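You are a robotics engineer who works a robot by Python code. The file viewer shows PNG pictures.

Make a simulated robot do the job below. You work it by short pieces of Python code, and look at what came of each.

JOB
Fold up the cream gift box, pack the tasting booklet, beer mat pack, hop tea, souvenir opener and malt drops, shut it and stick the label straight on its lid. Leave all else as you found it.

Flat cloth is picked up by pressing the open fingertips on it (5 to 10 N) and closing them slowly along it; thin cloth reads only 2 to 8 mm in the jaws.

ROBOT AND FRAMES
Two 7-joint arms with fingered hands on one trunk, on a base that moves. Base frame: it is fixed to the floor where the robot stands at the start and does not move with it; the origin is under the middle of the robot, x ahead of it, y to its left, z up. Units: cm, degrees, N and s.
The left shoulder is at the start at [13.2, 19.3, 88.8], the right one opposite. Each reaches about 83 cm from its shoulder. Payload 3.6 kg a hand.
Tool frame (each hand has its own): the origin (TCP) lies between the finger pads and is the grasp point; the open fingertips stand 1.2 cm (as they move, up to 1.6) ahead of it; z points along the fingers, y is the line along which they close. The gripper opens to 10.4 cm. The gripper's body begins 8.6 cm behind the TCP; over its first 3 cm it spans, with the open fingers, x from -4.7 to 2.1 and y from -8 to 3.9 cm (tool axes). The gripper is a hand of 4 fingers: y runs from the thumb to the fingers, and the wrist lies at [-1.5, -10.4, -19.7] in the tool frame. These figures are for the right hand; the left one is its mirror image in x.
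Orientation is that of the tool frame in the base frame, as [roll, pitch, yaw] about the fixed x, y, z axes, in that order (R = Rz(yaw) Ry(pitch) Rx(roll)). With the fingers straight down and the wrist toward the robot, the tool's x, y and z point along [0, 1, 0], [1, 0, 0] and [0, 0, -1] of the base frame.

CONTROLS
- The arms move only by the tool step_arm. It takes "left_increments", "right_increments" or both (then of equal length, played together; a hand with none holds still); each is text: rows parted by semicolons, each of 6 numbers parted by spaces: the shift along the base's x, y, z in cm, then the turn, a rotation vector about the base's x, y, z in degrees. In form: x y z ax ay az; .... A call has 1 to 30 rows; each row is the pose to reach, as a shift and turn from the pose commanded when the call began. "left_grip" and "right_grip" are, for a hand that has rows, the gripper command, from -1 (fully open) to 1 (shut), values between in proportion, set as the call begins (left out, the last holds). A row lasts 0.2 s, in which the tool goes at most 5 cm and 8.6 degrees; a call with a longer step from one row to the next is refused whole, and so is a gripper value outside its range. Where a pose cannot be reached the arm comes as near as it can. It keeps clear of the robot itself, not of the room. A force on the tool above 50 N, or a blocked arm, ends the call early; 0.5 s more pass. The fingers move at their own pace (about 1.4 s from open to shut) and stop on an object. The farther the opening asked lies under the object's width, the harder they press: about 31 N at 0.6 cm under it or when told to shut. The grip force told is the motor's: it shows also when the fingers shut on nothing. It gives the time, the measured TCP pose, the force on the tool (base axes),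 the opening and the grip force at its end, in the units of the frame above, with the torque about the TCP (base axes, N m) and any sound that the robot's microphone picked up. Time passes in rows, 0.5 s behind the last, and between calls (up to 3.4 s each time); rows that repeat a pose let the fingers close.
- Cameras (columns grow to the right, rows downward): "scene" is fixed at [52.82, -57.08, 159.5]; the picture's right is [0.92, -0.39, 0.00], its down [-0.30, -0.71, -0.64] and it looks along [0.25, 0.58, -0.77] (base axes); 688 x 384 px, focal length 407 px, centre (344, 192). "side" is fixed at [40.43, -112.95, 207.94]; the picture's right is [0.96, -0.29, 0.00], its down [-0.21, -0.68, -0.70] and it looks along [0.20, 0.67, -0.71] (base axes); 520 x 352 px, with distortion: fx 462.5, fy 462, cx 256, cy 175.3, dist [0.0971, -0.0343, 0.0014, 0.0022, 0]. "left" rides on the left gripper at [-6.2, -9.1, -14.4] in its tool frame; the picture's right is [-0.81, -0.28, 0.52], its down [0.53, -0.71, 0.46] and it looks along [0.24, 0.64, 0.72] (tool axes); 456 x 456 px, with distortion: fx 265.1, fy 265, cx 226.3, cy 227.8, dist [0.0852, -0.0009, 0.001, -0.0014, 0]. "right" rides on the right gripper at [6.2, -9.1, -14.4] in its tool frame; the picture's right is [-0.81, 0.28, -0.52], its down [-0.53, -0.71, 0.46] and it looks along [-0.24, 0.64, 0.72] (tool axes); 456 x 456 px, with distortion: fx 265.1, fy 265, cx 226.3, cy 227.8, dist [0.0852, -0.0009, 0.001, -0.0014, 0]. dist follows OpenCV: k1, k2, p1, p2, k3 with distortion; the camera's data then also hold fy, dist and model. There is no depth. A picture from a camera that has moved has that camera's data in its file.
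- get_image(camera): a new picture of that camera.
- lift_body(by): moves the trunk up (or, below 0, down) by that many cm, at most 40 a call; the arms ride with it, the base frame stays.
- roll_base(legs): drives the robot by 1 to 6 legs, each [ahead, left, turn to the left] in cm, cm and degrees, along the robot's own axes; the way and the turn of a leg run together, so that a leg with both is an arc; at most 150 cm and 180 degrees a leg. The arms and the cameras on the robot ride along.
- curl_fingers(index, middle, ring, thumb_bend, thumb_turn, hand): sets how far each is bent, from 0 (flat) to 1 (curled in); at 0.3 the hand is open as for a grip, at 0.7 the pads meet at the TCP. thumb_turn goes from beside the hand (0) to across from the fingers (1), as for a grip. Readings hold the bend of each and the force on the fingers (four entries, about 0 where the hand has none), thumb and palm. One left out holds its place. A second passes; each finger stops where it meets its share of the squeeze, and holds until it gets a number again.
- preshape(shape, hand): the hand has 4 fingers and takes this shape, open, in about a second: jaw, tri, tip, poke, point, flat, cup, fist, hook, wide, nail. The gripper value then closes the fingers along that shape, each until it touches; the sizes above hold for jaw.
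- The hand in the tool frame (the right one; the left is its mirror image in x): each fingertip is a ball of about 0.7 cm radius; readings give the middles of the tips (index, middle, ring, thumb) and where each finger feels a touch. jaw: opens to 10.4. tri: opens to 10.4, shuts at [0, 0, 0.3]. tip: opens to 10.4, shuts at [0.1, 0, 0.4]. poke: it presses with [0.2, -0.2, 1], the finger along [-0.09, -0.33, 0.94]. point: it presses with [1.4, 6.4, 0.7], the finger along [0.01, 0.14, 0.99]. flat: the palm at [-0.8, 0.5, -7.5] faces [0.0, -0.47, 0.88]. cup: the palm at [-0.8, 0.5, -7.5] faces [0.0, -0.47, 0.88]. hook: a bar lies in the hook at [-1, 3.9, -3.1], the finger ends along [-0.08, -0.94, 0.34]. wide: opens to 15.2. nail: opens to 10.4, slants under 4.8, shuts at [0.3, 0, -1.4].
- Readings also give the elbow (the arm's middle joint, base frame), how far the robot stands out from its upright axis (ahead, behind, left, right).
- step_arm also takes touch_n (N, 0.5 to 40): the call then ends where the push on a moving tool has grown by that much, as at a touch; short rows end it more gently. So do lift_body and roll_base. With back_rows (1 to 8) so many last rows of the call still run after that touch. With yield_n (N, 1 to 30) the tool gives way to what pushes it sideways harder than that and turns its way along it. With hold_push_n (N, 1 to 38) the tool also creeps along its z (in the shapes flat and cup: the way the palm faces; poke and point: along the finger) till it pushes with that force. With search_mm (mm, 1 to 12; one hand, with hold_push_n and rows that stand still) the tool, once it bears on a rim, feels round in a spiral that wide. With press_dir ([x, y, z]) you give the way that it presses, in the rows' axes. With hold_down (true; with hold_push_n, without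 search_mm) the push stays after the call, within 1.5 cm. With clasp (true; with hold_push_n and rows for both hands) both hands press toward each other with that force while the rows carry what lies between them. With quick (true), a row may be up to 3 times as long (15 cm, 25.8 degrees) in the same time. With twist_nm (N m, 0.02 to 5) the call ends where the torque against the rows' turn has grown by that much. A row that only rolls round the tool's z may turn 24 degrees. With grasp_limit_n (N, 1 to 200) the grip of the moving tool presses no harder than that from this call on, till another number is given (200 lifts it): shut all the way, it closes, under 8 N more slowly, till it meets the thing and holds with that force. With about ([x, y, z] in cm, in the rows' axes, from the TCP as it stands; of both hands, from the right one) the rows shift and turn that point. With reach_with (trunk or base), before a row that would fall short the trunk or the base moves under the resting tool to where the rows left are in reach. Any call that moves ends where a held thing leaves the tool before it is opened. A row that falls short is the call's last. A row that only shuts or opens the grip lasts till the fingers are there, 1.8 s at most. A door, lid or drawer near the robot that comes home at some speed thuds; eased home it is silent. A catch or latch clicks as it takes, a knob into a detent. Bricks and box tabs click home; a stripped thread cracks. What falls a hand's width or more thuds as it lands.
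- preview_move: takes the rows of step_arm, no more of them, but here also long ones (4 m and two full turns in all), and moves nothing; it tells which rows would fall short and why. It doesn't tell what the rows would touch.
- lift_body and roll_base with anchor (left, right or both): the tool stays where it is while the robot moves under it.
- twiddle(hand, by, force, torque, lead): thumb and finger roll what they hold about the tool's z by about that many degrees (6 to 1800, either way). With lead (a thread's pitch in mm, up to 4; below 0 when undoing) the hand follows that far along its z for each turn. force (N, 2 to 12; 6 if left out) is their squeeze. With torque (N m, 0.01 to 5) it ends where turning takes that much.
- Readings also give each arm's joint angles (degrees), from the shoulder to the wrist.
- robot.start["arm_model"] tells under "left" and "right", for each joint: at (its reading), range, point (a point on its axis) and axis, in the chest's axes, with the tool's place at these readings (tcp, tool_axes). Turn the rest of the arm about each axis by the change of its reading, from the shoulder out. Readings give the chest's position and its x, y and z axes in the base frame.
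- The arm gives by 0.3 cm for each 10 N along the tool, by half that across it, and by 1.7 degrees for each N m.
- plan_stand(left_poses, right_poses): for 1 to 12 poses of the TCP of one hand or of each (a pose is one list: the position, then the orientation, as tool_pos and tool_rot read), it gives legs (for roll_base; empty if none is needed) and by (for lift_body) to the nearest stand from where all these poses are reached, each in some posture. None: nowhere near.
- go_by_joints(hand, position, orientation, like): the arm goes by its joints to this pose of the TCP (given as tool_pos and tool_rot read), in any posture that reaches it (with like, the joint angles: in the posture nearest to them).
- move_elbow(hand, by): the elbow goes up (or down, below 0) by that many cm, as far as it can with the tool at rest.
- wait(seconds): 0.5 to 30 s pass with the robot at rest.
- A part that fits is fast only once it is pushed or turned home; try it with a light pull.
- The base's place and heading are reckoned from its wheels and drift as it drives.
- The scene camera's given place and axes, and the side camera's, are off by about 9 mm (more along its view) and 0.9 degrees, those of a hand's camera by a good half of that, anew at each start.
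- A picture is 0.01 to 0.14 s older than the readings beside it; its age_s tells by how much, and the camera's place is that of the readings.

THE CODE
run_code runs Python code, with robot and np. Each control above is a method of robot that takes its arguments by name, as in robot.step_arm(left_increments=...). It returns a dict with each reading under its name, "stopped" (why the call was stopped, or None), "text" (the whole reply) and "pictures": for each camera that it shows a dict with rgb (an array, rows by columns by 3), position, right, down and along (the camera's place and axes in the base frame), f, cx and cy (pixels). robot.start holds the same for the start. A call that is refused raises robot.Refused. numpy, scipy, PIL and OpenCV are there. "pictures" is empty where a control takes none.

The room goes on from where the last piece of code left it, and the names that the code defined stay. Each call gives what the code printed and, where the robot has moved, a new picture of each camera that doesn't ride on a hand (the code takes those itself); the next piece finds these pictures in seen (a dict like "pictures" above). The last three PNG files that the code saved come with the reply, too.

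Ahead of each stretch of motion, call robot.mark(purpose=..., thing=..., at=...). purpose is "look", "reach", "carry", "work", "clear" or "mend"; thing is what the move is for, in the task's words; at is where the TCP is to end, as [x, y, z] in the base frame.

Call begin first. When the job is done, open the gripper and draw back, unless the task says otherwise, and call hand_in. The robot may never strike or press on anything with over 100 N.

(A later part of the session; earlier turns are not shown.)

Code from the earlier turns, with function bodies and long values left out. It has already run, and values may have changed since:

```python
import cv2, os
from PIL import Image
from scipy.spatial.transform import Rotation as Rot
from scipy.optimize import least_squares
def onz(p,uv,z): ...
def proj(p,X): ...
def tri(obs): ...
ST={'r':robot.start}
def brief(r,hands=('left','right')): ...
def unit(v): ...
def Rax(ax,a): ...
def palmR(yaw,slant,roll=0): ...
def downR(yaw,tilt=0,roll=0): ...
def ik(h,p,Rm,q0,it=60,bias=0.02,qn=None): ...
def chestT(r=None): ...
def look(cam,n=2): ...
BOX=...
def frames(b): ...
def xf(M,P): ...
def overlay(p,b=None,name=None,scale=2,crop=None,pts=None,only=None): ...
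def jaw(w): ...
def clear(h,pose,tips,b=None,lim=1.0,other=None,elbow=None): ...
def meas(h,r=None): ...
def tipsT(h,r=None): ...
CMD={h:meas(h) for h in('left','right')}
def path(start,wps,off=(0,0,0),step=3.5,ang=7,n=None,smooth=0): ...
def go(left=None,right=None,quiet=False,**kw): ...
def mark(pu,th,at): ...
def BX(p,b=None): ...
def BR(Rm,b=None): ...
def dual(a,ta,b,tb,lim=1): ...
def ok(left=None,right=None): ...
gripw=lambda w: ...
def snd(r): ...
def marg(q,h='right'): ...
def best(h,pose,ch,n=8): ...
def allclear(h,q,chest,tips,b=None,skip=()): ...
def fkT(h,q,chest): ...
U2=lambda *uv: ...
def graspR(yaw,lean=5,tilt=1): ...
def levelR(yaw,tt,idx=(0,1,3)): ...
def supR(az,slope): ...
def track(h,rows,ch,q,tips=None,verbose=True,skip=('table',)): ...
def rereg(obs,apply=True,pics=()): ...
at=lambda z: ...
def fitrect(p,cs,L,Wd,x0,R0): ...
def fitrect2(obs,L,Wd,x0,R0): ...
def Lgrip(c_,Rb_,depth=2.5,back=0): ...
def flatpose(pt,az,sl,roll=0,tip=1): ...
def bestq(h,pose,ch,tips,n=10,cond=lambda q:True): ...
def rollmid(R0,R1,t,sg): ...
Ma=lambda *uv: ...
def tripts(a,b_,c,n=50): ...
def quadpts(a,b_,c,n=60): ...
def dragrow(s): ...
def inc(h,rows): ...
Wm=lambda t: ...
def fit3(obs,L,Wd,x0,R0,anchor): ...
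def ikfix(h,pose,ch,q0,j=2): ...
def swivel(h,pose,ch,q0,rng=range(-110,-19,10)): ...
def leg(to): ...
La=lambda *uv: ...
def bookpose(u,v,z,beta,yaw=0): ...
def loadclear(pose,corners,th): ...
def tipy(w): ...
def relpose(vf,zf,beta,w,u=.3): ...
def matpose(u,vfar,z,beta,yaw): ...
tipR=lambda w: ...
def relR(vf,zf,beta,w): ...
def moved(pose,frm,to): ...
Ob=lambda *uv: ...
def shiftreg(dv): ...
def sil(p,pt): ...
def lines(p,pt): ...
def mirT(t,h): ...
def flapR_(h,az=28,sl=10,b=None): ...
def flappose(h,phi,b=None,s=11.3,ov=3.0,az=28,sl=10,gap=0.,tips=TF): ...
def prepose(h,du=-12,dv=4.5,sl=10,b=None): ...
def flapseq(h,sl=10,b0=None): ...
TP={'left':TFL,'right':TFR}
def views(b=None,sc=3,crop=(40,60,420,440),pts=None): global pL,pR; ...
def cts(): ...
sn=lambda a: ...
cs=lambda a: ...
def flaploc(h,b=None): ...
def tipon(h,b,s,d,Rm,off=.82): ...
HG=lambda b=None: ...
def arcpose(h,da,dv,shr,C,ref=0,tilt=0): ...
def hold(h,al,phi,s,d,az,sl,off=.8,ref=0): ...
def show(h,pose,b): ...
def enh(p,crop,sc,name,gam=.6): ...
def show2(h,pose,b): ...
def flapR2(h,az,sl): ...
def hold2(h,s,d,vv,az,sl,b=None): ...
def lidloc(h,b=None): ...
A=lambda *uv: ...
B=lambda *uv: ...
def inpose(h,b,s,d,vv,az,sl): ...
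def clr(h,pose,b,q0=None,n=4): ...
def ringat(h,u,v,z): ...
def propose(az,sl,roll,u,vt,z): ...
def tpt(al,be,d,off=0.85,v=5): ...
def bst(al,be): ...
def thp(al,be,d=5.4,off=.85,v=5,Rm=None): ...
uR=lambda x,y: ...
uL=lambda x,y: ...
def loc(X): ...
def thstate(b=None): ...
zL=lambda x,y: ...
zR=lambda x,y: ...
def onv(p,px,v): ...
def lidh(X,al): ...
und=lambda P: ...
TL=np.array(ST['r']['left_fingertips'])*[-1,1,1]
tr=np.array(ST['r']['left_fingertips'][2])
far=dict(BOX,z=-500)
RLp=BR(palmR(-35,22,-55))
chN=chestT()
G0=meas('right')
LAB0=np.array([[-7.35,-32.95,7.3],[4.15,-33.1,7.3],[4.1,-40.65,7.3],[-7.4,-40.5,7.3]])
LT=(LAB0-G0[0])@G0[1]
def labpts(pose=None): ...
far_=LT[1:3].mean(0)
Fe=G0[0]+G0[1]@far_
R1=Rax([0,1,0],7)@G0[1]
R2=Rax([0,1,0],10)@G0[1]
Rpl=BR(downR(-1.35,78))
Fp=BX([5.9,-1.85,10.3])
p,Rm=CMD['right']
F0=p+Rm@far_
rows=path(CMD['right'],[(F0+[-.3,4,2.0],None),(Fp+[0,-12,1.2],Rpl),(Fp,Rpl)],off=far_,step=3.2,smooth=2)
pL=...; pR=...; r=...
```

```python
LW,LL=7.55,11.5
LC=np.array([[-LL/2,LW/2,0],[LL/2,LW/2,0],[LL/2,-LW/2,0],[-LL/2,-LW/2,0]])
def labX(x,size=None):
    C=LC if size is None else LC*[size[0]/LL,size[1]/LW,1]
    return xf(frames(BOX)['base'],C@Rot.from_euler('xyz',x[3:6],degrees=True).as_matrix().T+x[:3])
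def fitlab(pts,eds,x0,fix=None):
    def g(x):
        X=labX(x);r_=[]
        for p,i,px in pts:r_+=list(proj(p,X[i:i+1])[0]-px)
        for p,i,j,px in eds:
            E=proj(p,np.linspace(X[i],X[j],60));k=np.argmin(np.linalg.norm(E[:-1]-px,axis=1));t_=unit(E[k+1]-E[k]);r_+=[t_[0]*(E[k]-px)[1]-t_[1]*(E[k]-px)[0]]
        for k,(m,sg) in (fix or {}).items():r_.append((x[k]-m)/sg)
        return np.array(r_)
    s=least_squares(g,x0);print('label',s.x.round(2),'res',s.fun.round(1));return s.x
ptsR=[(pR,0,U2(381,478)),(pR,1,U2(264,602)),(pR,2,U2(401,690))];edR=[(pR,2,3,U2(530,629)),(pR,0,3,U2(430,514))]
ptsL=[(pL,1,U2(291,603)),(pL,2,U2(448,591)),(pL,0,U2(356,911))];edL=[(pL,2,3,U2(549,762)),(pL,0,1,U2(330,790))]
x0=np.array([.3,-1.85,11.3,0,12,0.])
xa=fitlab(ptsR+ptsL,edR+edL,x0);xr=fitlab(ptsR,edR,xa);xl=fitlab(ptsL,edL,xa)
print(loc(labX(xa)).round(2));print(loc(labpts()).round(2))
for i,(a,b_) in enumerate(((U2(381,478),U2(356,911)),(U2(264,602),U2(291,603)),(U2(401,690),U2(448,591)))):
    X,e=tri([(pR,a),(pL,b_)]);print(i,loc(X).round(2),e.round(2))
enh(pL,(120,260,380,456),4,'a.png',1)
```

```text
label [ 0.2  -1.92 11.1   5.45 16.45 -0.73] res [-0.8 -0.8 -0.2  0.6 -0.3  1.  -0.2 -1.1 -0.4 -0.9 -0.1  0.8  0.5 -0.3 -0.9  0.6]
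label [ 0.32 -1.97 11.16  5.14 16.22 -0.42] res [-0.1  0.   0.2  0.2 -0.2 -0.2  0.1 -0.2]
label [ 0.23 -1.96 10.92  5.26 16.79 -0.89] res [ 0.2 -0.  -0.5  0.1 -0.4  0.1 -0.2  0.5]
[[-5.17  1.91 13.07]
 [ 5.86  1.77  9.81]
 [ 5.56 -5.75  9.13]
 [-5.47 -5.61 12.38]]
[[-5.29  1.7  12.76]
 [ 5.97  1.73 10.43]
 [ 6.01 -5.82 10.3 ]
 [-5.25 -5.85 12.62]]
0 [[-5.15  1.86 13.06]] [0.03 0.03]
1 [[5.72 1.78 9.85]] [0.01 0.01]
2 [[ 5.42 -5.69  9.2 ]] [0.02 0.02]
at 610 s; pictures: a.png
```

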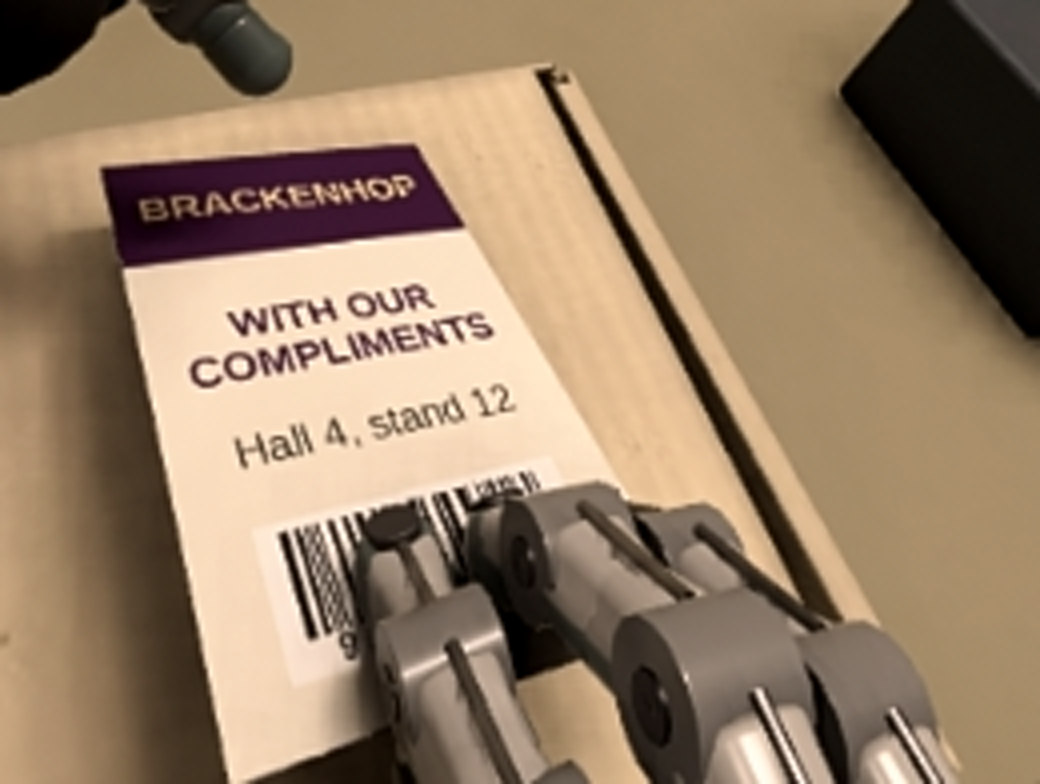

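```python
g_=pL['rgb'].astype(float).mean(2)
from scipy.ndimage import map_coordinates
def edgepts(p,A,B,n=14,w=5,sign=None,ch=None):
    im=p['rgb'].astype(float).mean(2) if ch is None else p['rgb'].astype(float)@np.array(ch)
    E=proj(p,np.linspace(A,B,n));out=[]
    for i in range(n):
        t_=unit(E[min(i+1,n-1)]-E[max(i-1,0)]);nn=np.array([t_[1],-t_[0]]);s=np.arange(-w,w+.01,.1)
        if not(w<E[i,0]<im.shape[1]-w and w<E[i,1]<im.shape[0]-w):continue
        pr=np.mean([map_coordinates(im,[E[i,1]+s*nn[1]+k*t_[1],E[i,0]+s*nn[0]+k*t_[0]],order=3,mode='nearest') for k in(-2,-1,0,1,2)],0)
        d=np.gradient(pr);k=np.argmax(np.abs(d) if sign is None else sign*d);out.append(E[i]+s[k]*nn)
    return np.array(out)
def onloc(p,px,z):return loc(onz(p,px,z))[0]
# lid's right edge (bright -> dark) and the back edge
e1=edgepts(pL,BX([7,-10.95,7.8]),BX([-3,-10.95,7.7]),sign=-1);P1=np.array([onloc(pL,x,7.75) for x in e1]);print(P1[:,:2].round(2).tolist());print('right edge yaw',np.degrees(np.polyfit(P1[:,0],P1[:,1],1)[0]))
e2=edgepts(pL,BX([8.2,2.5,7.8]),BX([8.2,-10,7.8]),sign=-1);P2=np.array([onloc(pL,x,7.8) for x in e2]);print(P2[:,:2].round(2).tolist());print('back edge yaw',-np.degrees(np.polyfit(P2[:,1],P2[:,0],1)[0]))
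```

```text
[[7.02, -10.93], [6.24, -10.92], [5.46, -10.91], [4.68, -10.88], [3.91, -10.88], [3.14, -10.87], [2.37, -10.86], [1.6, -10.86], [0.83, -10.84], [0.05, -10.83], [-0.72, -10.81], [-1.49, -10.8], [-2.26, -10.78], [-3.02, -10.78]]
right edge yaw -0.8573327009985684
[[8.05, 2.5], [8.1, 1.54], [8.1, 0.58], [8.11, -0.38], [8.12, -1.34], [8.46, -2.34], [8.52, -3.31], [8.14, -4.22], [8.15, -5.18], [8.15, -6.14], [8.16, -7.11], [8.17, -8.07], [8.19, -9.03], [8.19, -10.0]]
back edge yaw 0.352041816185258
at 610 s; pictures: none, as the robot has not moved
```

```python
M0=meas('right');LT=(labX(xa)-M0[0])@M0[1]
Rlab=frames(BOX)['base'][:3,:3]@Rot.from_euler('xyz',xa[3:6],degrees=True).as_matrix()
RinT=M0[1].T@Rlab;far_=LT[1:3].mean(0)
def labpose(F,pitch,yaw=-.35,roll=0):
    Rm=BR(Rot.from_euler('xyz',[roll,pitch,yaw],degrees=True).as_matrix())@RinT.T
    return BX(F)-Rm@far_,Rm
pf=labpose([5.85,-1.85,7.8],15.5)
print(loc(pf[0]),loc(labpts(pf)).round(2),allclear('right',np.array(ik('right',chN[1].T@(pf[0]-chN[0]),chN[1].T@pf[1],np.array(ST['r']['right_joint angles']))[0]),chN,jaw(.1),skip=('label',)))
CMD['right']=M0
rowsR=path(M0,[labpose([5.85,-1.85,8.5],15.5)],n=4)+path(labpose([5.85,-1.85,8.5],15.5),[pf],n=4)
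pzL=BX([4.7,-1.2,10.0])-RLp@tr
rowsL=path(CMD['left'],[(pzL,RLp)],n=8)
dual(rowsL,TL,rowsR,jaw(.1),3)
mark('carry','label',pf[0])
r=go(left=rowsL,right=rowsR+[pf]);cts();snd(r)
print(loc(tipsT('left'))[2],loc(tipsT('right')).round(2))
pR=look('right',4);pL=look('left',4)
overlay(pR,BOX,'a.png',2,None,labpts(),only=['front']);overlay(pL,BOX,'b.png',2,None,labpts(),only=['lid']);
```

```text
[[-3.98 -1.65 10.65]] [[-5.21  1.99 10.87]
 [ 5.87  1.92  7.8 ]
 [ 5.83 -5.62  7.8 ]
 [-5.25 -5.56 10.87]] [(0.9, 'front', 'thP'), (1.4, 'lid', 'th'), (1.4, 'tuck', 'th')]
   left err [0.14 0.11 0.1 ] 0.5
   right err [-0.04  0.14 -0.02] 0.2
t=611.9 stopped=None
 L T=[-0.77 -3.17 12.33] F=[-0.97  0.6   0.3 ] w=3.85 g=0.0 q=[  84.   31.  -53.   95. -124.   45. -117.] ff=[0.1, 0.0, 0.1, 0.0, 0.0, 0.0]
 R T=[-7.1  -1.84 10.63] F=[-0.78  0.54  0.9 ] w=0.01 g=13.8 q=[ 72.  28. -88. 104. -75. -81.  99.] ff=[9.4, 1.5, 1.7, 0.0, 12.7, 0.0]
 right_touch: [[0.67, -0.01, 0.37], [-1.16, -0.15, 0.2], [-2.7, -0.31, -0.05], [-0.02, -0.04, 0.37]]
 left joints allow a turn about the tool's z of: [20.0, -130.0]
 right joints allow a turn about the tool's z of: [140.0, -220.0]
 stops so far: 1
left [] meanF [-0.97  0.6   0.3 ]
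right [[-3.66, -0.84, 10.49], [-3.84, -2.68, 10.55], [-4.11, -4.22, 10.57], [-3.66, -1.53, 10.52]] meanF [-0.78  0.54  0.9 ]
[]
[ 4.85 -1.09 10.12] [[-3.62 -0.75 10.82]
 [-3.63 -2.51 11.  ]
 [-3.92 -4.22 11.17]
 [-3.96 -1.48  9.92]]
at 612 s; pictures: scene, side, a.png, b.png
```

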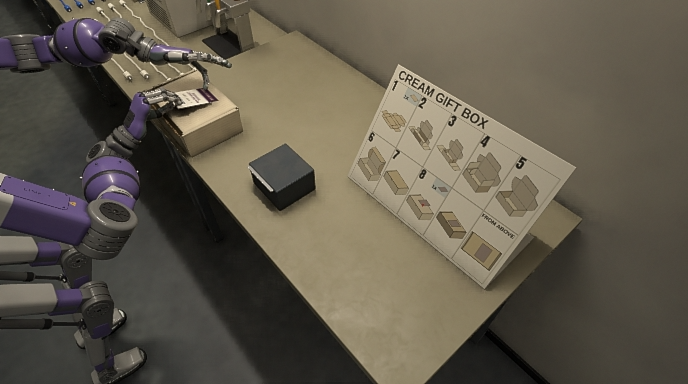

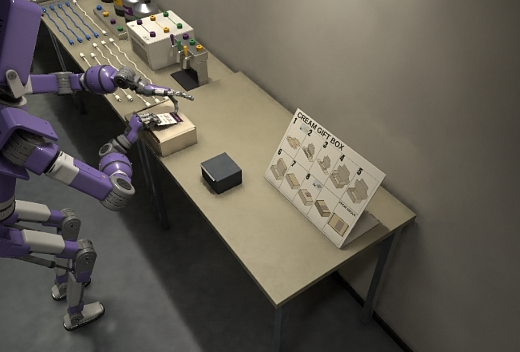

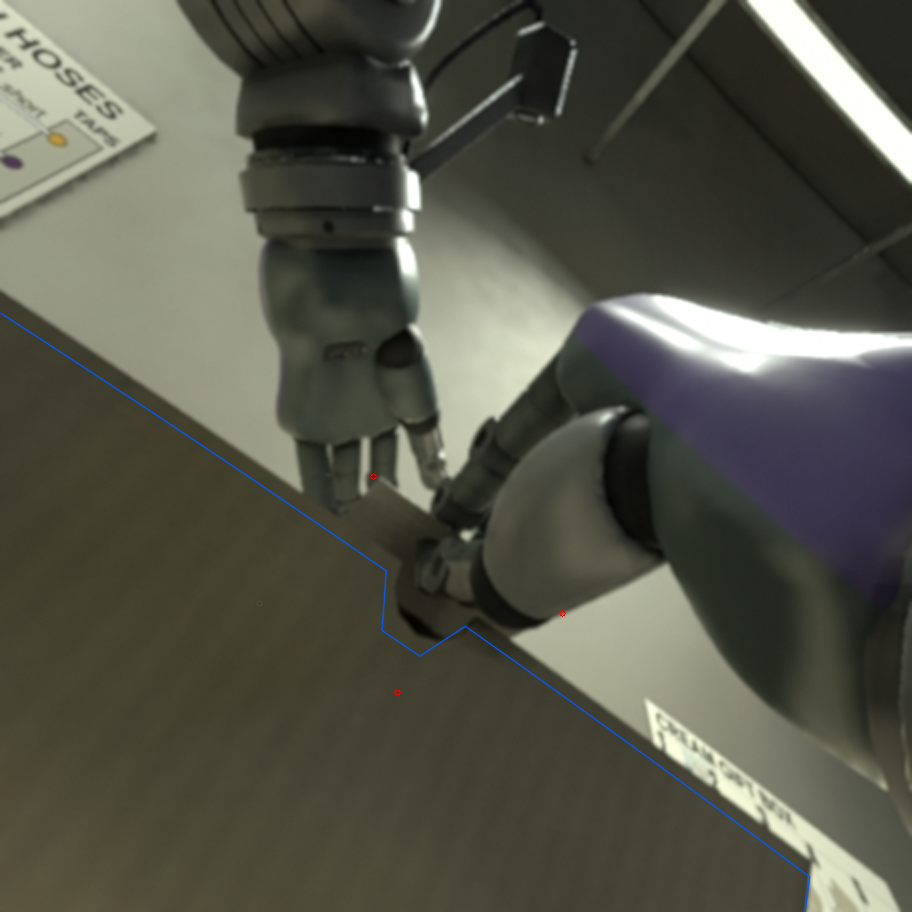

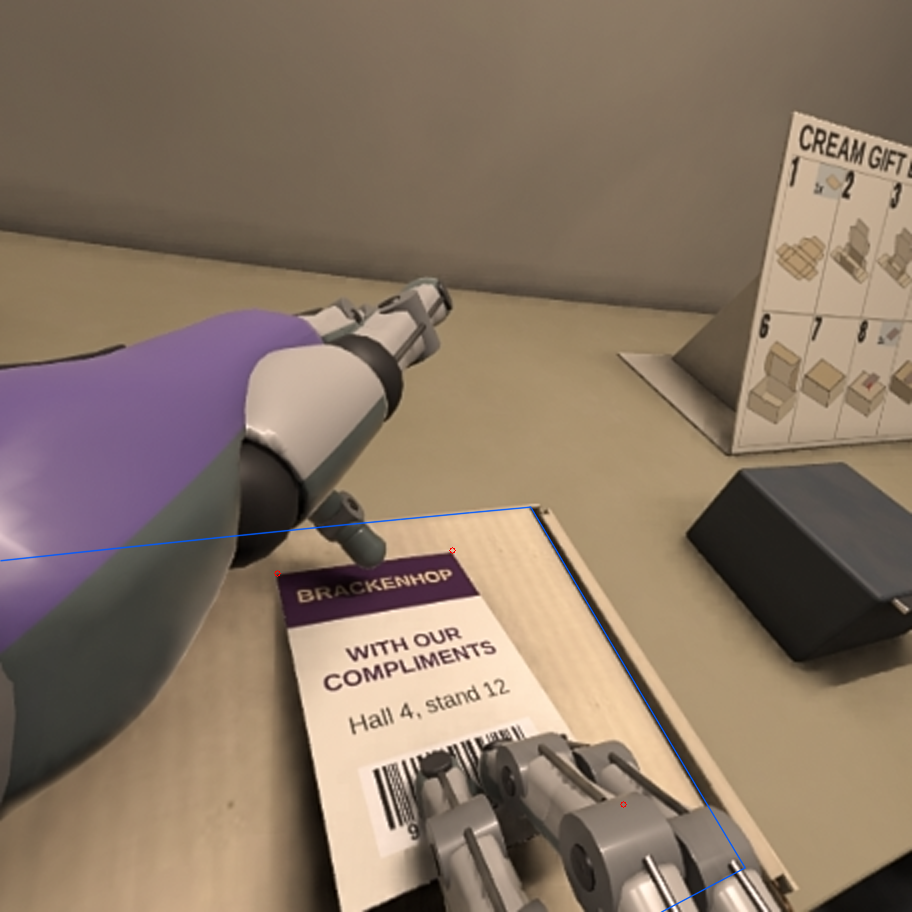

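```python
ptsL=[(pL,1,U2(277,575)),(pL,2,U2(451,553)),(pL,0,U2(338,911))];edL=[(pL,2,3,U2(565,727)),(pL,0,1,U2(312,765))]
xl=fitlab(ptsL,edL,xa);print(loc(labX(xl)).round(2))
xa2=fitlab(ptsL+[(pR,0,U2(380,478))],edL+[(pR,0,3,U2(430,514))],xl);print(loc(labX(xa2)).round(2))
p,Rm=CMD['right']
rowsR=[(p+[0,0,-.2],Rm),(p+[0,0,-.35],Rm)]
pzL=BX([4.35,-1.7,9.2])-RLp@tr
rowsL=path(CMD['left'],[(pzL,RLp)],n=3)
mark('work','label (hold its far end on the lid)',pzL)
r=go(left=rowsL,right=rowsR);cts();print(loc(tipsT('left'))[2])
rowsL=path(CMD['left'],[(pzL+[0,0,-.85],RLp)],step=.05)
r=go(left=rowsL,touch_n=1.3);cts();snd(r);print(loc(tipsT('left'))[2])
pL=look('left',4);overlay(pL,BOX,'b.png',2,None,labpts(),only=['lid']);
```

```text
label [ 0.47 -1.65  9.01 -0.54 16.49 -1.19] res [ 0.1 -0.  -0.3  0.  -0.2  0.1 -0.1  0.3]
[[-4.97  2.24 10.61]
 [ 6.05  2.01  7.34]
 [ 5.91 -5.54  7.41]
 [-5.11 -5.31 10.68]]
label [ 0.36 -1.62  9.22  1.03 17.14 -0.7 ] res [-0.5 -0.5 -0.4  0.9  2.   0.3 -4.  -2.4 -1.2  1.3  0.9]
[[-5.07  2.22 10.98]
 [ 5.92  2.09  7.59]
 [ 5.79 -5.46  7.46]
 [-5.2  -5.32 10.85]]
   left err [0.21 0.1  0.01] 0.5
   right err [-0.07  0.18  0.03] 0.3
t=612.9 stopped=None
 L T=[-1.06 -3.68 11.44] F=[-0.54 -0.05 -0.1 ] w=3.85 g=0.0 q=[  83.   30.  -53.   95. -126.   44. -116.] ff=[0.0, 0.0, 0.1, 0.0, 0.1, 0.0]
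 R T=[-7.13 -1.8  10.33] F=[-0.97  0.6   3.8 ] w=0.01 g=13.1 q=[ 72.  28. -88. 104. -75. -81.  99.] ff=[9.7, 1.7, 2.0, 0.0, 16.6, 0.0]
 right_touch: [[0.75, -0.03, 0.42], [-1.11, -0.04, 0.23], [-2.8, -0.33, 0.02], [-0.01, -0.13, 0.26]]
 left joints allow a turn about the tool's z of: [20.0, -130.0]
 right joints allow a turn about the tool's z of: [140.0, -220.0]
 stops so far: 1
left [] meanF [-0.54 -0.05 -0.1 ]
right [[-3.65, -0.73, 10.16], [-3.82, -2.58, 10.34], [-4.07, -4.29, 10.24], [-3.82, -1.49, 10.15]] meanF [-0.97  0.6   3.8 ]
[ 4.58 -1.59  9.24]
   left err [0.15 0.12 0.65] 0.5
t=615.2 stopped=stopped in row 9 (left hand): the force on the tool changed by as much as was asked; the commanded pose now lies on the row's line, as far along as the tool got
 L T=[-1.12 -3.66 11.23] F=[ 0.31 -0.72  0.7 ] w=3.85 g=0.3 q=[  83.   30.  -53.   95. -126.   44. -116.] ff=[0.0, 0.0, 0.7, 0.2, 0.1, 0.0]
 R T=[-7.16 -1.78 10.29] F=[-0.82  0.04  0.1 ] w=0.01 g=13.8 q=[ 72.  28. -88. 104. -75. -81.  99.] ff=[8.7, 1.6, 2.1, 0.0, 13.0, 0.0]
 left_touch: [None, None, [3.43, 2.21, 1.0], None]
 right_touch: [[0.5, -0.04, 0.45], [-1.1, -0.11, 0.21], [-2.73, -0.16, 0.0], [-0.13, -0.19, 0.27]]
 left joints allow a turn about the tool's z of: [20.0, -130.0]
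 stops so far: 1
 stopped in row 9 (left hand): the force on the tool changed by as much as was asked; the commanded pose now lies on the row's line, as far along as the tool got
left [None, None, [4.48, -1.88, 8.13], None] meanF [ 0.31 -0.72  0.7 ]
right [[-3.66, -0.95, 10.12], [-3.89, -2.55, 10.23], [-4.09, -4.18, 10.37], [-3.86, -1.59, 10.06]] meanF [-0.82  0.04  0.1 ]
[]
[ 4.52 -1.58  9.03]
at 615 s; pictures: scene, side, b.png
```

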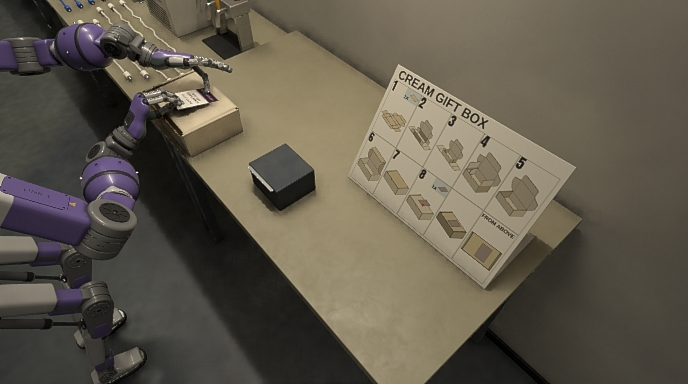

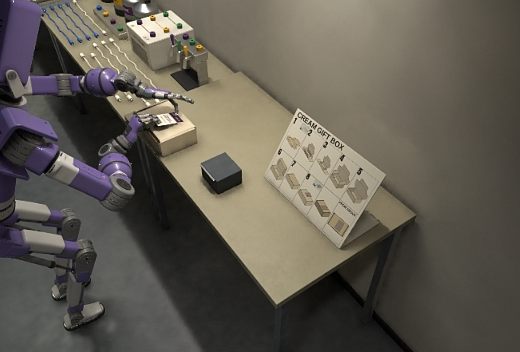

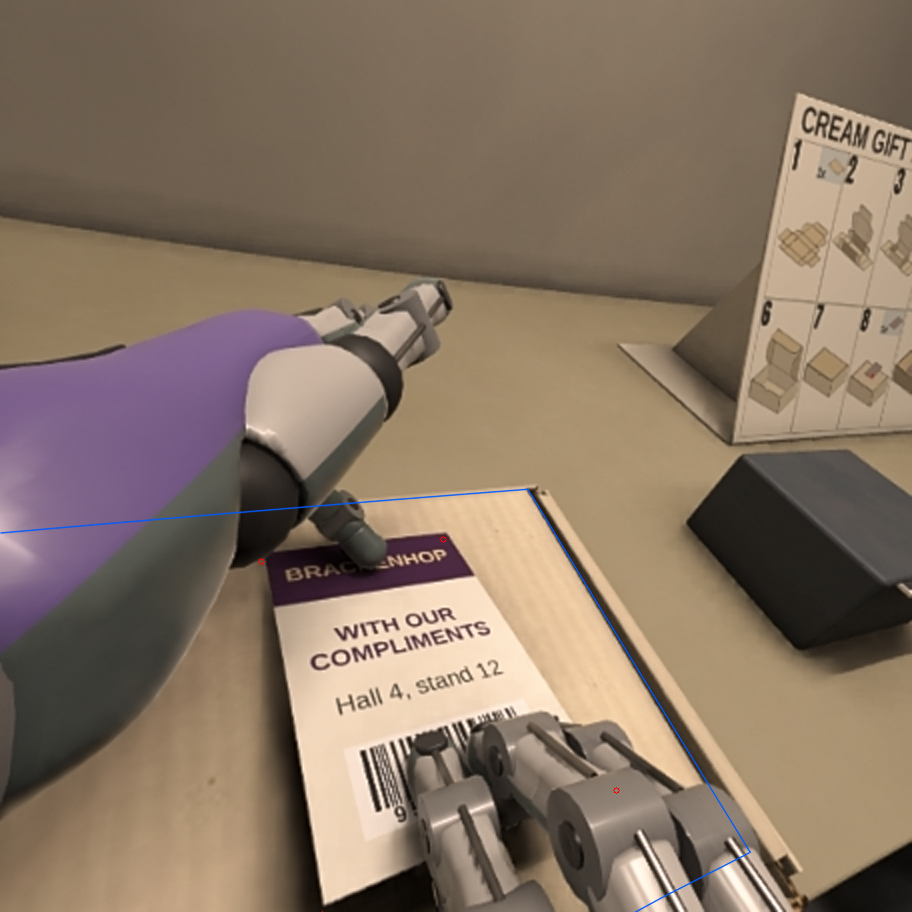

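```python
p,Rm=CMD['right'];pl,Rl=CMD['left'];Rb_=frames(BOX)['base'][:3,:3]
mark('clear','label',p+Rb_@[-4,0,.6])
r=go(left=[(pl+[0,0,-.06],Rl),(pl+[0,0,-.1],Rl),(pl+[0,0,-.1],Rl)],right=[(p+[0,0,.3],Rm),(p+[0,0,.55],Rm),(p+[0,0,.55],Rm)],right_grip=gripw(1.0))
cts();snd(r);print(loc(tipsT('right')).round(2),loc(tipsT('left'))[2])
pL=look('left',4);overlay(pL,BOX,'b.png',2,None,None,only=['lid']);
pR=look('right',3);enh(pR,(120,190,330,360),4,'a.png',.6)
```

```text
left err [0.02 0.01 0.06] 0.3
   right err [-0.05  0.2  -0.17] 0.4
t=616.3 stopped=None
 L T=[-1.09 -3.65 11.19] F=[-0.34 -0.11  1.9 ] w=3.85 g=1.3 q=[  82.   30.  -53.   95. -126.   44. -116.] ff=[0.0, 0.1, 2.6, 0.1, 0.1, 0.0]
 R T=[-7.11 -1.78 10.68] F=[ 1.36 -1.76 -0.7 ] w=0.87 g=0.1 q=[ 72.  28. -87. 105. -75. -81.  98.] ff=[0.0, 0.0, 0.0, 0.2, 0.4, 0.0]
 left_touch: [None, None, [3.28, 2.23, 0.99], None]
 right_touch: [None, None, None, [-0.1, -0.52, 0.28]]
 left joints allow a turn about the tool's z of: [20.0, -130.0]
 right joints allow a turn about the tool's z of: [140.0, -230.0]
 stops so far: 1
left [None, None, [4.53, -1.97, 8.21], None] meanF [-0.34 -0.11  1.9 ]
right [None, None, None, [-3.86, -1.6, 10.13]] meanF [ 1.36 -1.76 -0.7 ]
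[]
[[-3.45 -0.99 11.55]
 [-3.57 -2.48 11.69]
 [-3.8  -4.1  11.78]
 [-4.11 -1.48  9.4 ]] [ 4.6  -1.65  9.02]
at 616 s; pictures: scene, side, b.png, a.png
```

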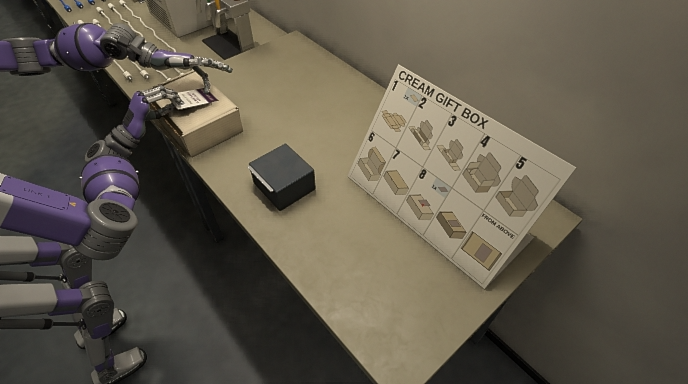

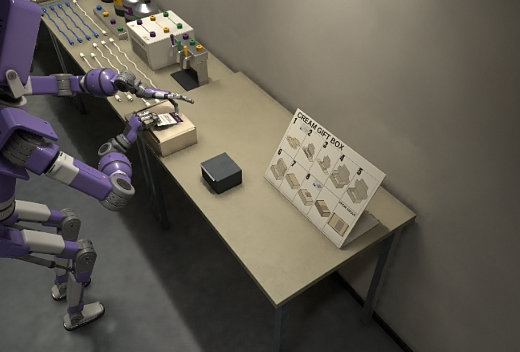

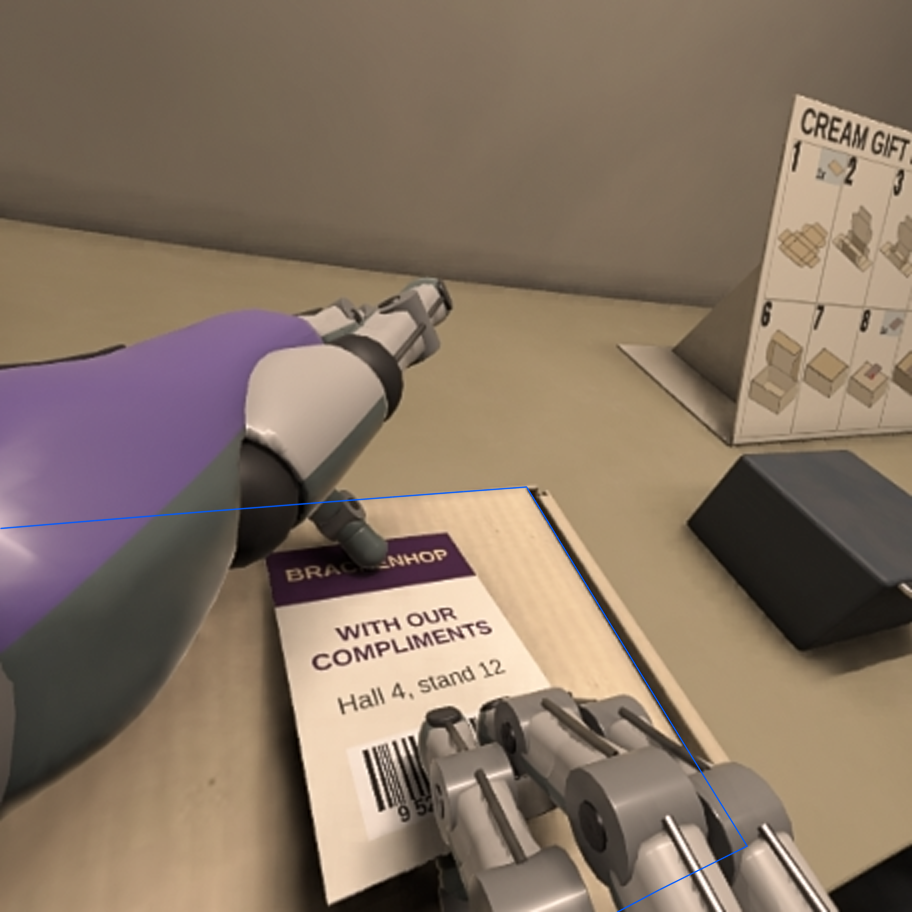

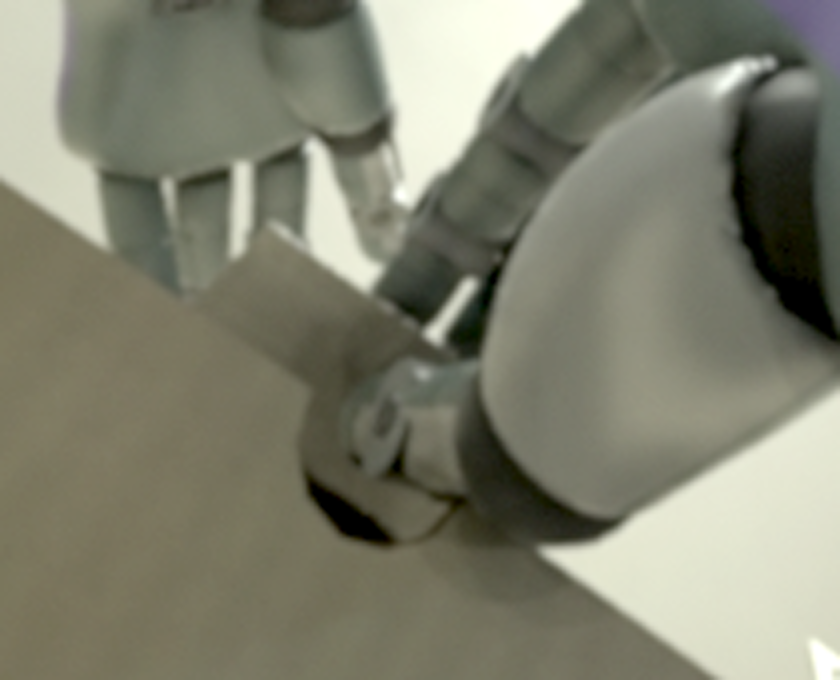

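```python
p,Rm=CMD['right'];pl,Rl=CMD['left']
xs=[.4,.8,1.2,1.6,1.9,2.2,2.6,3.2,3.8]
rowsR=[(p+Rb_@[-x,0,min(.15,x*.2)],Rm) for x in xs]
dz=[0,0,0,0,.05,.15,.28,.38,.42]
rowsL=[(pl+[0,0,-d],Rl) for d in dz]
r=go(left=rowsL+[rowsL[-1]],right=rowsR)
cts();snd(r);print(loc(tipsT('right')).round(2),loc(tipsT('left'))[2])
pL=look('left',4);overlay(pL,BOX,'b.png',2,None,None,only=['lid']);
pR=look('right',3);enh(pR,(120,190,330,360),4,'a.png',.6)
```

```text
left err [ 0.16 -0.   -0.01] 0.2
   right err [-0.06  0.06  0.07] 0.4
t=618.5 stopped=None
 L T=[-0.96 -3.67 10.7 ] F=[-0.45  0.24  3.9 ] w=3.85 g=2.0 q=[  82.   30.  -54.   94. -126.   43. -117.] ff=[0.0, 0.0, 3.5, 0.1, 0.0, 0.0]
 R T=[-10.92  -1.85  11.07] F=[ 0.16 -0.15  0.  ] w=0.79 g=0.1 q=[ 69.  30. -88. 112. -78. -84.  94.] ff=[0.1, 0.1, 0.0, 0.0, 0.1, 0.1]
 left_touch: [None, None, [3.34, 2.09, 0.86], None]
 left joints allow a turn about the tool's z of: [20.0, -130.0]
 right joints allow a turn about the tool's z of: [150.0, -230.0]
 stops so far: 1
left [None, None, [4.52, -1.84, 7.75], None] meanF [-0.45  0.24  3.9 ]
right [] meanF [ 0.16 -0.15  0.  ]
[]
[[-7.28 -0.89 12.13]
 [-7.16 -2.61 12.23]
 [-7.42 -4.15 12.53]
 [-7.79 -1.68  9.77]] [ 4.56 -1.73  8.54]
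at 619 s; pictures: scene, side, b.png, a.png
```

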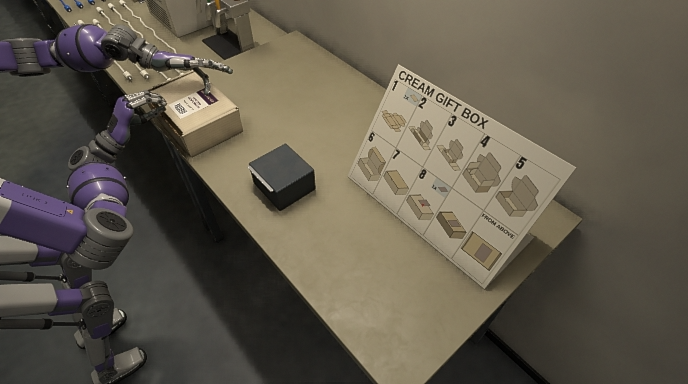

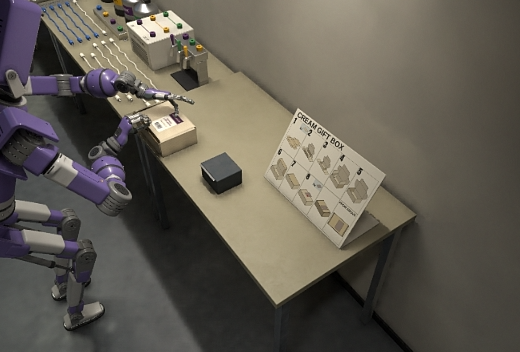

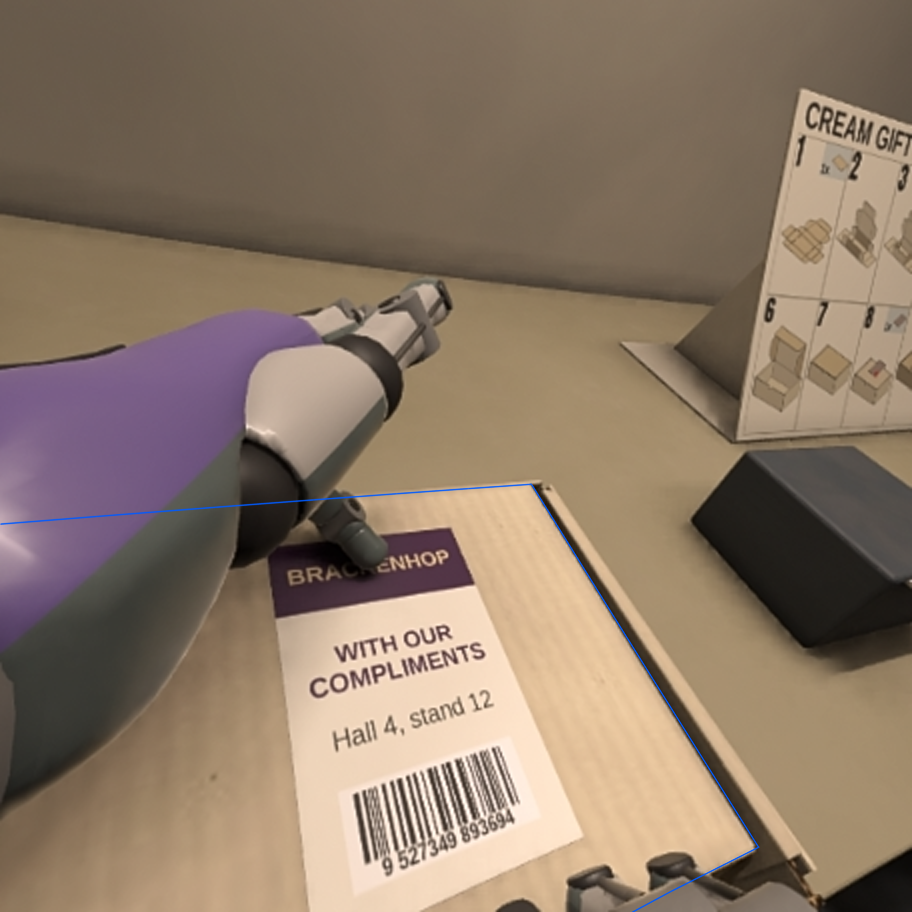

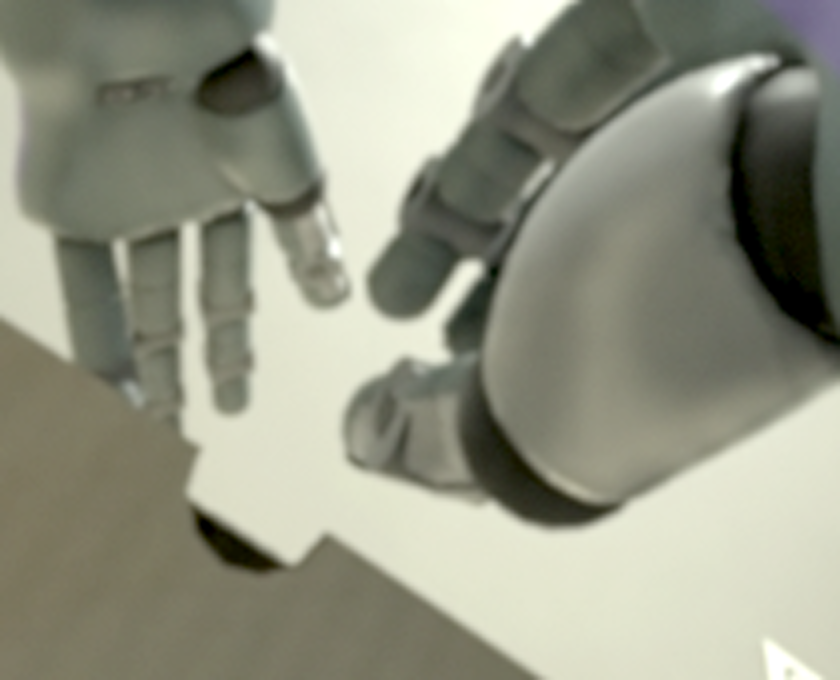

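```python
def onlid(p,px):
    X=onloc(p,px,7.7)
    for _ in range(3):X=onloc(p,px,7.8-(8-X[0])*.017)
    return X
for nm,px in(('farL',(269,551)),('farR',(451,527)),('nearR',(583,836)),('left',(308,908)),('near',(424,910)),('lidFR',(759,848)),('lidBR',(534,485))):print(nm,onlid(pL,U2(*px)).round(2))
def rect(p,name,sc=30,z=None):
    us=np.arange(10,-10,-1/sc);vs=np.arange(13,-13,-1/sc);V,U=np.meshgrid(vs,us);X=xf(frames(BOX)['base'],np.c_[U.ravel(),V.ravel(),7.8-(8-U.ravel())*.017])
    px=proj(p,X).astype(np.float32).reshape(*U.shape,2);im=cv2.remap(p['rgb'],px[...,0],px[...,1],cv2.INTER_CUBIC)
    Image.fromarray(im).save(name);return im
rect(pL,'a.png');
```

```text
farL [5.51 2.02 7.76]
farR [ 5.69 -5.48  7.76]
nearR [-5.65 -5.35  7.57]
left [-4.76  2.16  7.58]
near [-5.68 -0.44  7.57]
lidFR [ -7.42 -10.83   7.54]
lidBR [  7.79 -10.96   7.8 ]
at 619 s; pictures: a.png
```

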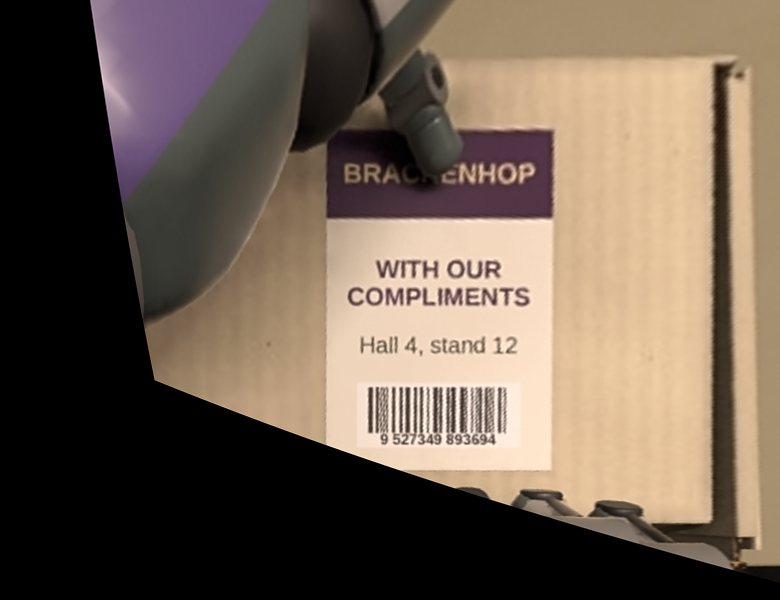

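```python
qR=np.array(ST['r']['right_joint angles']);chN=chestT();tm=TP['right'][1]
for yaw,sl_ in((10,22),(20,22),(28,22)):
    Rs=BR(palmR(yaw,sl_,0));print('---',yaw,sl_)
    fp=lambda u,v,z:(BX([u,v,z])-Rs@tm,Rs)
    a=fp(-2.5,-2.5,12.5);b_=fp(2.3,-1.7,9.6);c=fp(2.3,-1.7,8.0);d=fp(-4.3,-1.7,7.9)
    rows=path(CMD['right'],[a],step=3,ang=8)
    q=track('right',rows,chN,qR,jaw(1),verbose=False,skip=('label',))
    print([ (allclear('right',ik('right',chN[1].T@(x[0]-chN[0]),chN[1].T@x[1],qR)[0],chN,jaw(1),skip=('label',))[0]) for x in rows])
    dual([CMD['left']],TL,rows,jaw(1),2)
    for x in(a,b_,c,d):
        q=track('right',[x],chN,q,TP['right'],skip=('label',));print('      ',clear('left',CMD['left'],TL,far,6,(x,TP['right'])).get('other'),loc(x[0]+TP['right']@x[1].T).round(1).tolist())
```

```text
--- 10 22
   7 [-15.1  -3.2   7.3] [ 77.  35. -67. 135.   7. -91.  66.]  [(0.7, 'front', 'ring'), (2.2, 'lid', 'ring')]
[(1.0, 'front', 'th'), (0.5, 'front', 'th'), (0.5, 'front', 'th'), (1.0, 'front', 'th'), (1.0, 'front', 'idx'), (0.6, 'front', 'mid'), (0.6, 'front', 'mid'), (0.7, 'front', 'ring')]
   0 [-15.1  -3.2   7.3] [ 77.  35. -67. 135.   7. -91.  66.]  [(4.3, 'lid', 'mid'), (5.3, 'front', 'th')]
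       ('thP', 'idx', 5.0) [[-4.0, -0.5, 12.7], [-2.5, -2.5, 12.5], [-3.1, -4.6, 12.6], [-8.8, 1.6, 13.6]]
   0 [-10.3  -2.5   4.4] [ 77.  33. -67. 123.   7. -81.  65.]  [(1.3, 'lid', 'mid'), (2.9, 'front', 'thP')]
       ('ring', 'mid', 1.1) [[0.8, 0.3, 9.8], [2.3, -1.7, 9.6], [1.7, -3.8, 9.7], [-4.0, 2.4, 10.7]]
   0 [-10.3  -2.5   2.8] [ 76.  33. -68. 121.   5. -79.  65.]  [(-0.3, 'lid', 'mid'), (1.4, 'front', 'thP')]
       ('ring', 'mid', 0.9) [[0.8, 0.3, 8.2], [2.3, -1.7, 8.0], [1.7, -3.8, 8.1], [-4.0, 2.4, 9.1]]
   0 [-16.9  -2.4   2.7] [ 71.  35. -72. 133.  -2. -88.  69.]  [(-0.2, 'lid', 'mid'), (0.5, 'tuck', 'idx')]
       ('ring', 'mid', 7.4) [[-5.8, 0.3, 8.1], [-4.3, -1.7, 7.9], [-4.9, -3.8, 8.0], [-10.6, 2.4, 9.0]]
--- 20 22
   7 [-14.9  -4.9   7.3] [ 86.  46. -74. 135.  16. -74.  66.]  [(0.2, 'front', 'ring'), (1.6, 'lid', 'ring')]
[(1.0, 'front', 'th'), (0.5, 'front', 'th'), (0.5, 'front', 'th'), (0.9, 'front', 'th'), (0.9, 'front', 'idx'), (0.4, 'front', 'mid'), (0.3, 'front', 'ring'), (0.2, 'front', 'ring')]
   0 [-14.9  -4.9   7.3] [ 86.  46. -74. 135.  16. -74.  66.]  [(4.3, 'lid', 'mid'), (5.3, 'front', 'th')]
       ('thP', 'idx', 5.3) [[-4.3, -0.8, 12.7], [-2.5, -2.5, 12.5], [-2.7, -4.7, 12.6], [-9.4, 0.4, 13.6]]
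   0 [-10.1  -4.2   4.4] [ 85.  42. -75. 123.  15. -66.  64.]  [(1.3, 'lid', 'mid'), (2.8, 'front', 'thP')]
       ('ring', 'mid', 1.1) [[0.5, 0.0, 9.8], [2.3, -1.7, 9.6], [2.1, -3.9, 9.7], [-4.6, 1.2, 10.7]]
   0 [-10.1  -4.2   2.8] [ 84.  42. -76. 122.  13. -64.  65.]  [(-0.3, 'lid', 'mid'), (1.2, 'front', 'thP')]
       ('ring', 'mid', 0.9) [[0.5, 0.0, 8.2], [2.3, -1.7, 8.0], [2.1, -3.9, 8.1], [-4.6, 1.2, 9.1]]
   0 [-16.7  -4.    2.7] [ 79.  45. -78. 134.   6. -72.  69.]  [(-0.2, 'lid', 'mid'), (0.4, 'tuck', 'idx')]
       ('ring', 'mid', 7.4) [[-6.1, 0.0, 8.1], [-4.3, -1.7, 7.9], [-4.5, -3.9, 8.0], [-11.2, 1.2, 9.0]]
--- 28 22
   8 [-14.6  -6.1   7.3] [ 94.  54. -82. 134.  22. -59.  64.]  [(-0.5, 'front', 'ring'), (1.0, 'lid', 'ring')]
[(1.0, 'front', 'th'), (0.6, 'front', 'th'), (0.3, 'front', 'th'), (0.5, 'front', 'th'), (0.9, 'front', 'th'), (0.7, 'front', 'idx'), (0.2, 'front', 'mid'), (-0.1, 'front', 'mid'), (-0.5, 'front', 'ring')]
   0 [-14.6  -6.1   7.3] [ 94.  54. -82. 134.  22. -59.  64.]  [(4.3, 'lid', 'mid'), (5.3, 'tuck', 'idx')]
       ('thP', 'idx', 5.5) [[-4.6, -1.0, 12.7], [-2.5, -2.5, 12.5], [-2.4, -4.7, 12.6], [-9.8, -0.6, 13.6]]
   0 [-9.8 -5.4  4.4] [ 93.  48. -83. 121.  21. -52.  61.]  [(1.3, 'lid', 'mid'), (2.8, 'front', 'thP')]
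       ('ring', 'mid', 1.1) [[0.2, -0.2, 9.8], [2.3, -1.7, 9.6], [2.4, -3.9, 9.7], [-5.0, 0.2, 10.7]]
   0 [-9.8 -5.4  2.8] [ 91.  48. -83. 120.  19. -51.  62.]  [(-0.3, 'lid', 'mid'), (1.3, 'front', 'thP')]
       ('ring', 'mid', 0.9) [[0.2, -0.2, 8.2], [2.3, -1.7, 8.0], [2.4, -3.9, 8.1], [-5.0, 0.2, 9.1]]
   0 [-16.4  -5.3   2.7] [ 86.  52. -84. 133.  11. -58.  67.]  [(-0.2, 'lid', 'mid'), (0.4, 'tuck', 'idx')]
       ('ring', 'mid', 7.4) [[-6.4, -0.2, 8.1], [-4.3, -1.7, 7.9], [-4.2, -3.9, 8.0], [-11.6, 0.2, 9.0]]
at 619 s; pictures: none, as the robot has not moved
```

```python
Rs=BR(palmR(15,22,0));fp=lambda u,v,z:(BX([u,v,z])-Rs@tm,Rs)
mid=(np.array([-14.,-3.2,11.0]),downR(7,45))
rowsR=path(CMD['right'],[mid],step=3,ang=7.5)
rows2=path(mid,[fp(-2,-2.2,12),fp(2.0,-1.7,9.3)],step=2.5,ang=7.5,smooth=1)
q=track('right',rowsR,chN,qR,jaw(1),skip=('label',));q=track('right',[mid]+rows2,chN,q,TP['right'],skip=('label',))
dual([CMD['left']],TL,rowsR,jaw(1),2);dual([CMD['left']],TL,[mid]+rows2,TP['right'],2)
pl,Rl=CMD['left'];rowsL=[(pl+[0,0,-d],Rl) for d in(.08,.16,.24,.3)]
if ok(left=rowsL,right=rowsR):
    mark('work','label (press it on and smooth it)',fp(-4.3,-1.7,7.9)[0])
    r=go(left=rowsL,right=rowsR);cts();snd(r)
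    r=robot.preshape(shape='flat',hand='right');brief(r);cts();snd(r)
    pL=look('left',3);rect(pL,'a.png');
```

```text
0 [-11.5  -2.2  11. ] [ 69.  32. -87. 118. -70. -82.  90.]  [(1.4, 'front', 'th'), (1.8, 'lid', 'th')]
   1 [-12.1  -2.4  11. ] [ 69.  34. -85. 124. -62. -81.  86.]  [(1.4, 'front', 'th'), (2.2, 'lid', 'th')]
   2 [-12.7  -2.7  11. ] [ 69.  35. -83. 129. -52. -81.  82.]  [(1.7, 'front', 'th'), (2.8, 'lid', 'th')]
   3 [-13.4  -2.9  11. ] [ 70.  37. -80. 133. -42. -82.  79.]  [(2.2, 'front', 'th'), (3.5, 'lid', 'th')]
   4 [-14.   -3.2  11. ] [ 72.  38. -77. 137. -31. -84.  76.]  [(2.8, 'front', 'th'), (4.0, 'lid', 'mid')]
   0 [-14.   -3.2  11. ] [ 72.  38. -77. 137. -31. -84.  76.]  [(10.1, 'front', 'th'), (10.7, 'lid', 'th')]
   1 [-14.1  -3.3   9.9] [ 74.  39. -75. 138. -20. -83.  73.]  [(8.9, 'front', 'th'), (9.4, 'lid', 'th')]
   2 [-14.3  -3.5   8.9] [ 76.  40. -73. 137.  -9. -83.  71.]  [(7.6, 'front', 'th'), (7.8, 'lid', 'ring')]
   3 [-14.4  -3.6   7.8] [ 78.  40. -71. 136.   2. -82.  69.]  [(5.8, 'lid', 'mid'), (6.2, 'front', 'th')]
   4 [-14.   -3.7   6.7] [ 81.  40. -70. 133.  12. -81.  66.]  [(3.7, 'lid', 'mid'), (4.7, 'front', 'th')]
   5 [-12.5  -3.5   5.4] [ 80.  39. -71. 129.  11. -78.  65.]  [(2.4, 'lid', 'mid'), (3.6, 'tuck', 'th')]
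   6 [-10.6  -3.3   4.1] [ 80.  38. -71. 124.  10. -74.  65.]  [(1.0, 'lid', 'mid'), (2.5, 'front', 'thP')]
   hands 6 ('ring', 'mid', 1.2)
   left err [0.15 0.18 0.29] 0.3
   right err [-0.25  0.19 -0.05] 0.7
t=619.9 stopped=None
 L T=[-0.97 -3.49 10.7 ] F=[0.81 0.28 7.4 ] w=3.85 g=3.8 q=[  82.   30.  -54.   94. -126.   42. -117.] ff=[0.1, 0.1, 7.1, 0.0, 0.1, 0.0]
 R T=[-14.25  -3.01  10.95] F=[-0.13  0.25  0.9 ] w=0.84 g=0.0 q=[ 73.  38. -78. 137. -30. -85.  76.] ff=[0.0, 0.0, 0.0, 0.1, 0.0, 0.0]
 left_touch: [None, None, [3.3, 2.18, 0.93], None]
 left joints allow a turn about the tool's z of: [20.0, -130.0]
 right joints allow a turn about the tool's z of: [100.0, -120.0]
 stops so far: 1
left [None, None, [4.6, -1.74, 7.75], None] meanF [0.81 0.28 7.4 ]
right [] meanF [-0.13  0.25  0.9 ]
[]
t=620.8 stopped=None
 L T=[-0.98 -3.48 10.71] F=[-0.78  0.54  7.1 ] w=3.85 g=4.1 q=[  82.   30.  -54.   94. -126.   43. -117.] ff=[0.0, 0.0, 6.7, 0.1, 0.0, 0.0]
 R T=[-14.13  -3.08  11.06] F=[ 0.87 -0.57 -0.3 ] w=9.62 g=0.1 q=[ 73.  38. -78. 137. -30. -85.  76.] ff=[0.1, 0.1, 0.1, 0.0, 0.0, 0.0]
 left_touch: [None, None, [3.36, 2.11, 0.87], None]
 stops so far: 1
left [None, None, [4.52, -1.65, 7.74], None] meanF [-0.78  0.54  7.1 ]
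right [] meanF [ 0.87 -0.57 -0.3 ]
[]
at 621 s; pictures: scene, side, a.png
```

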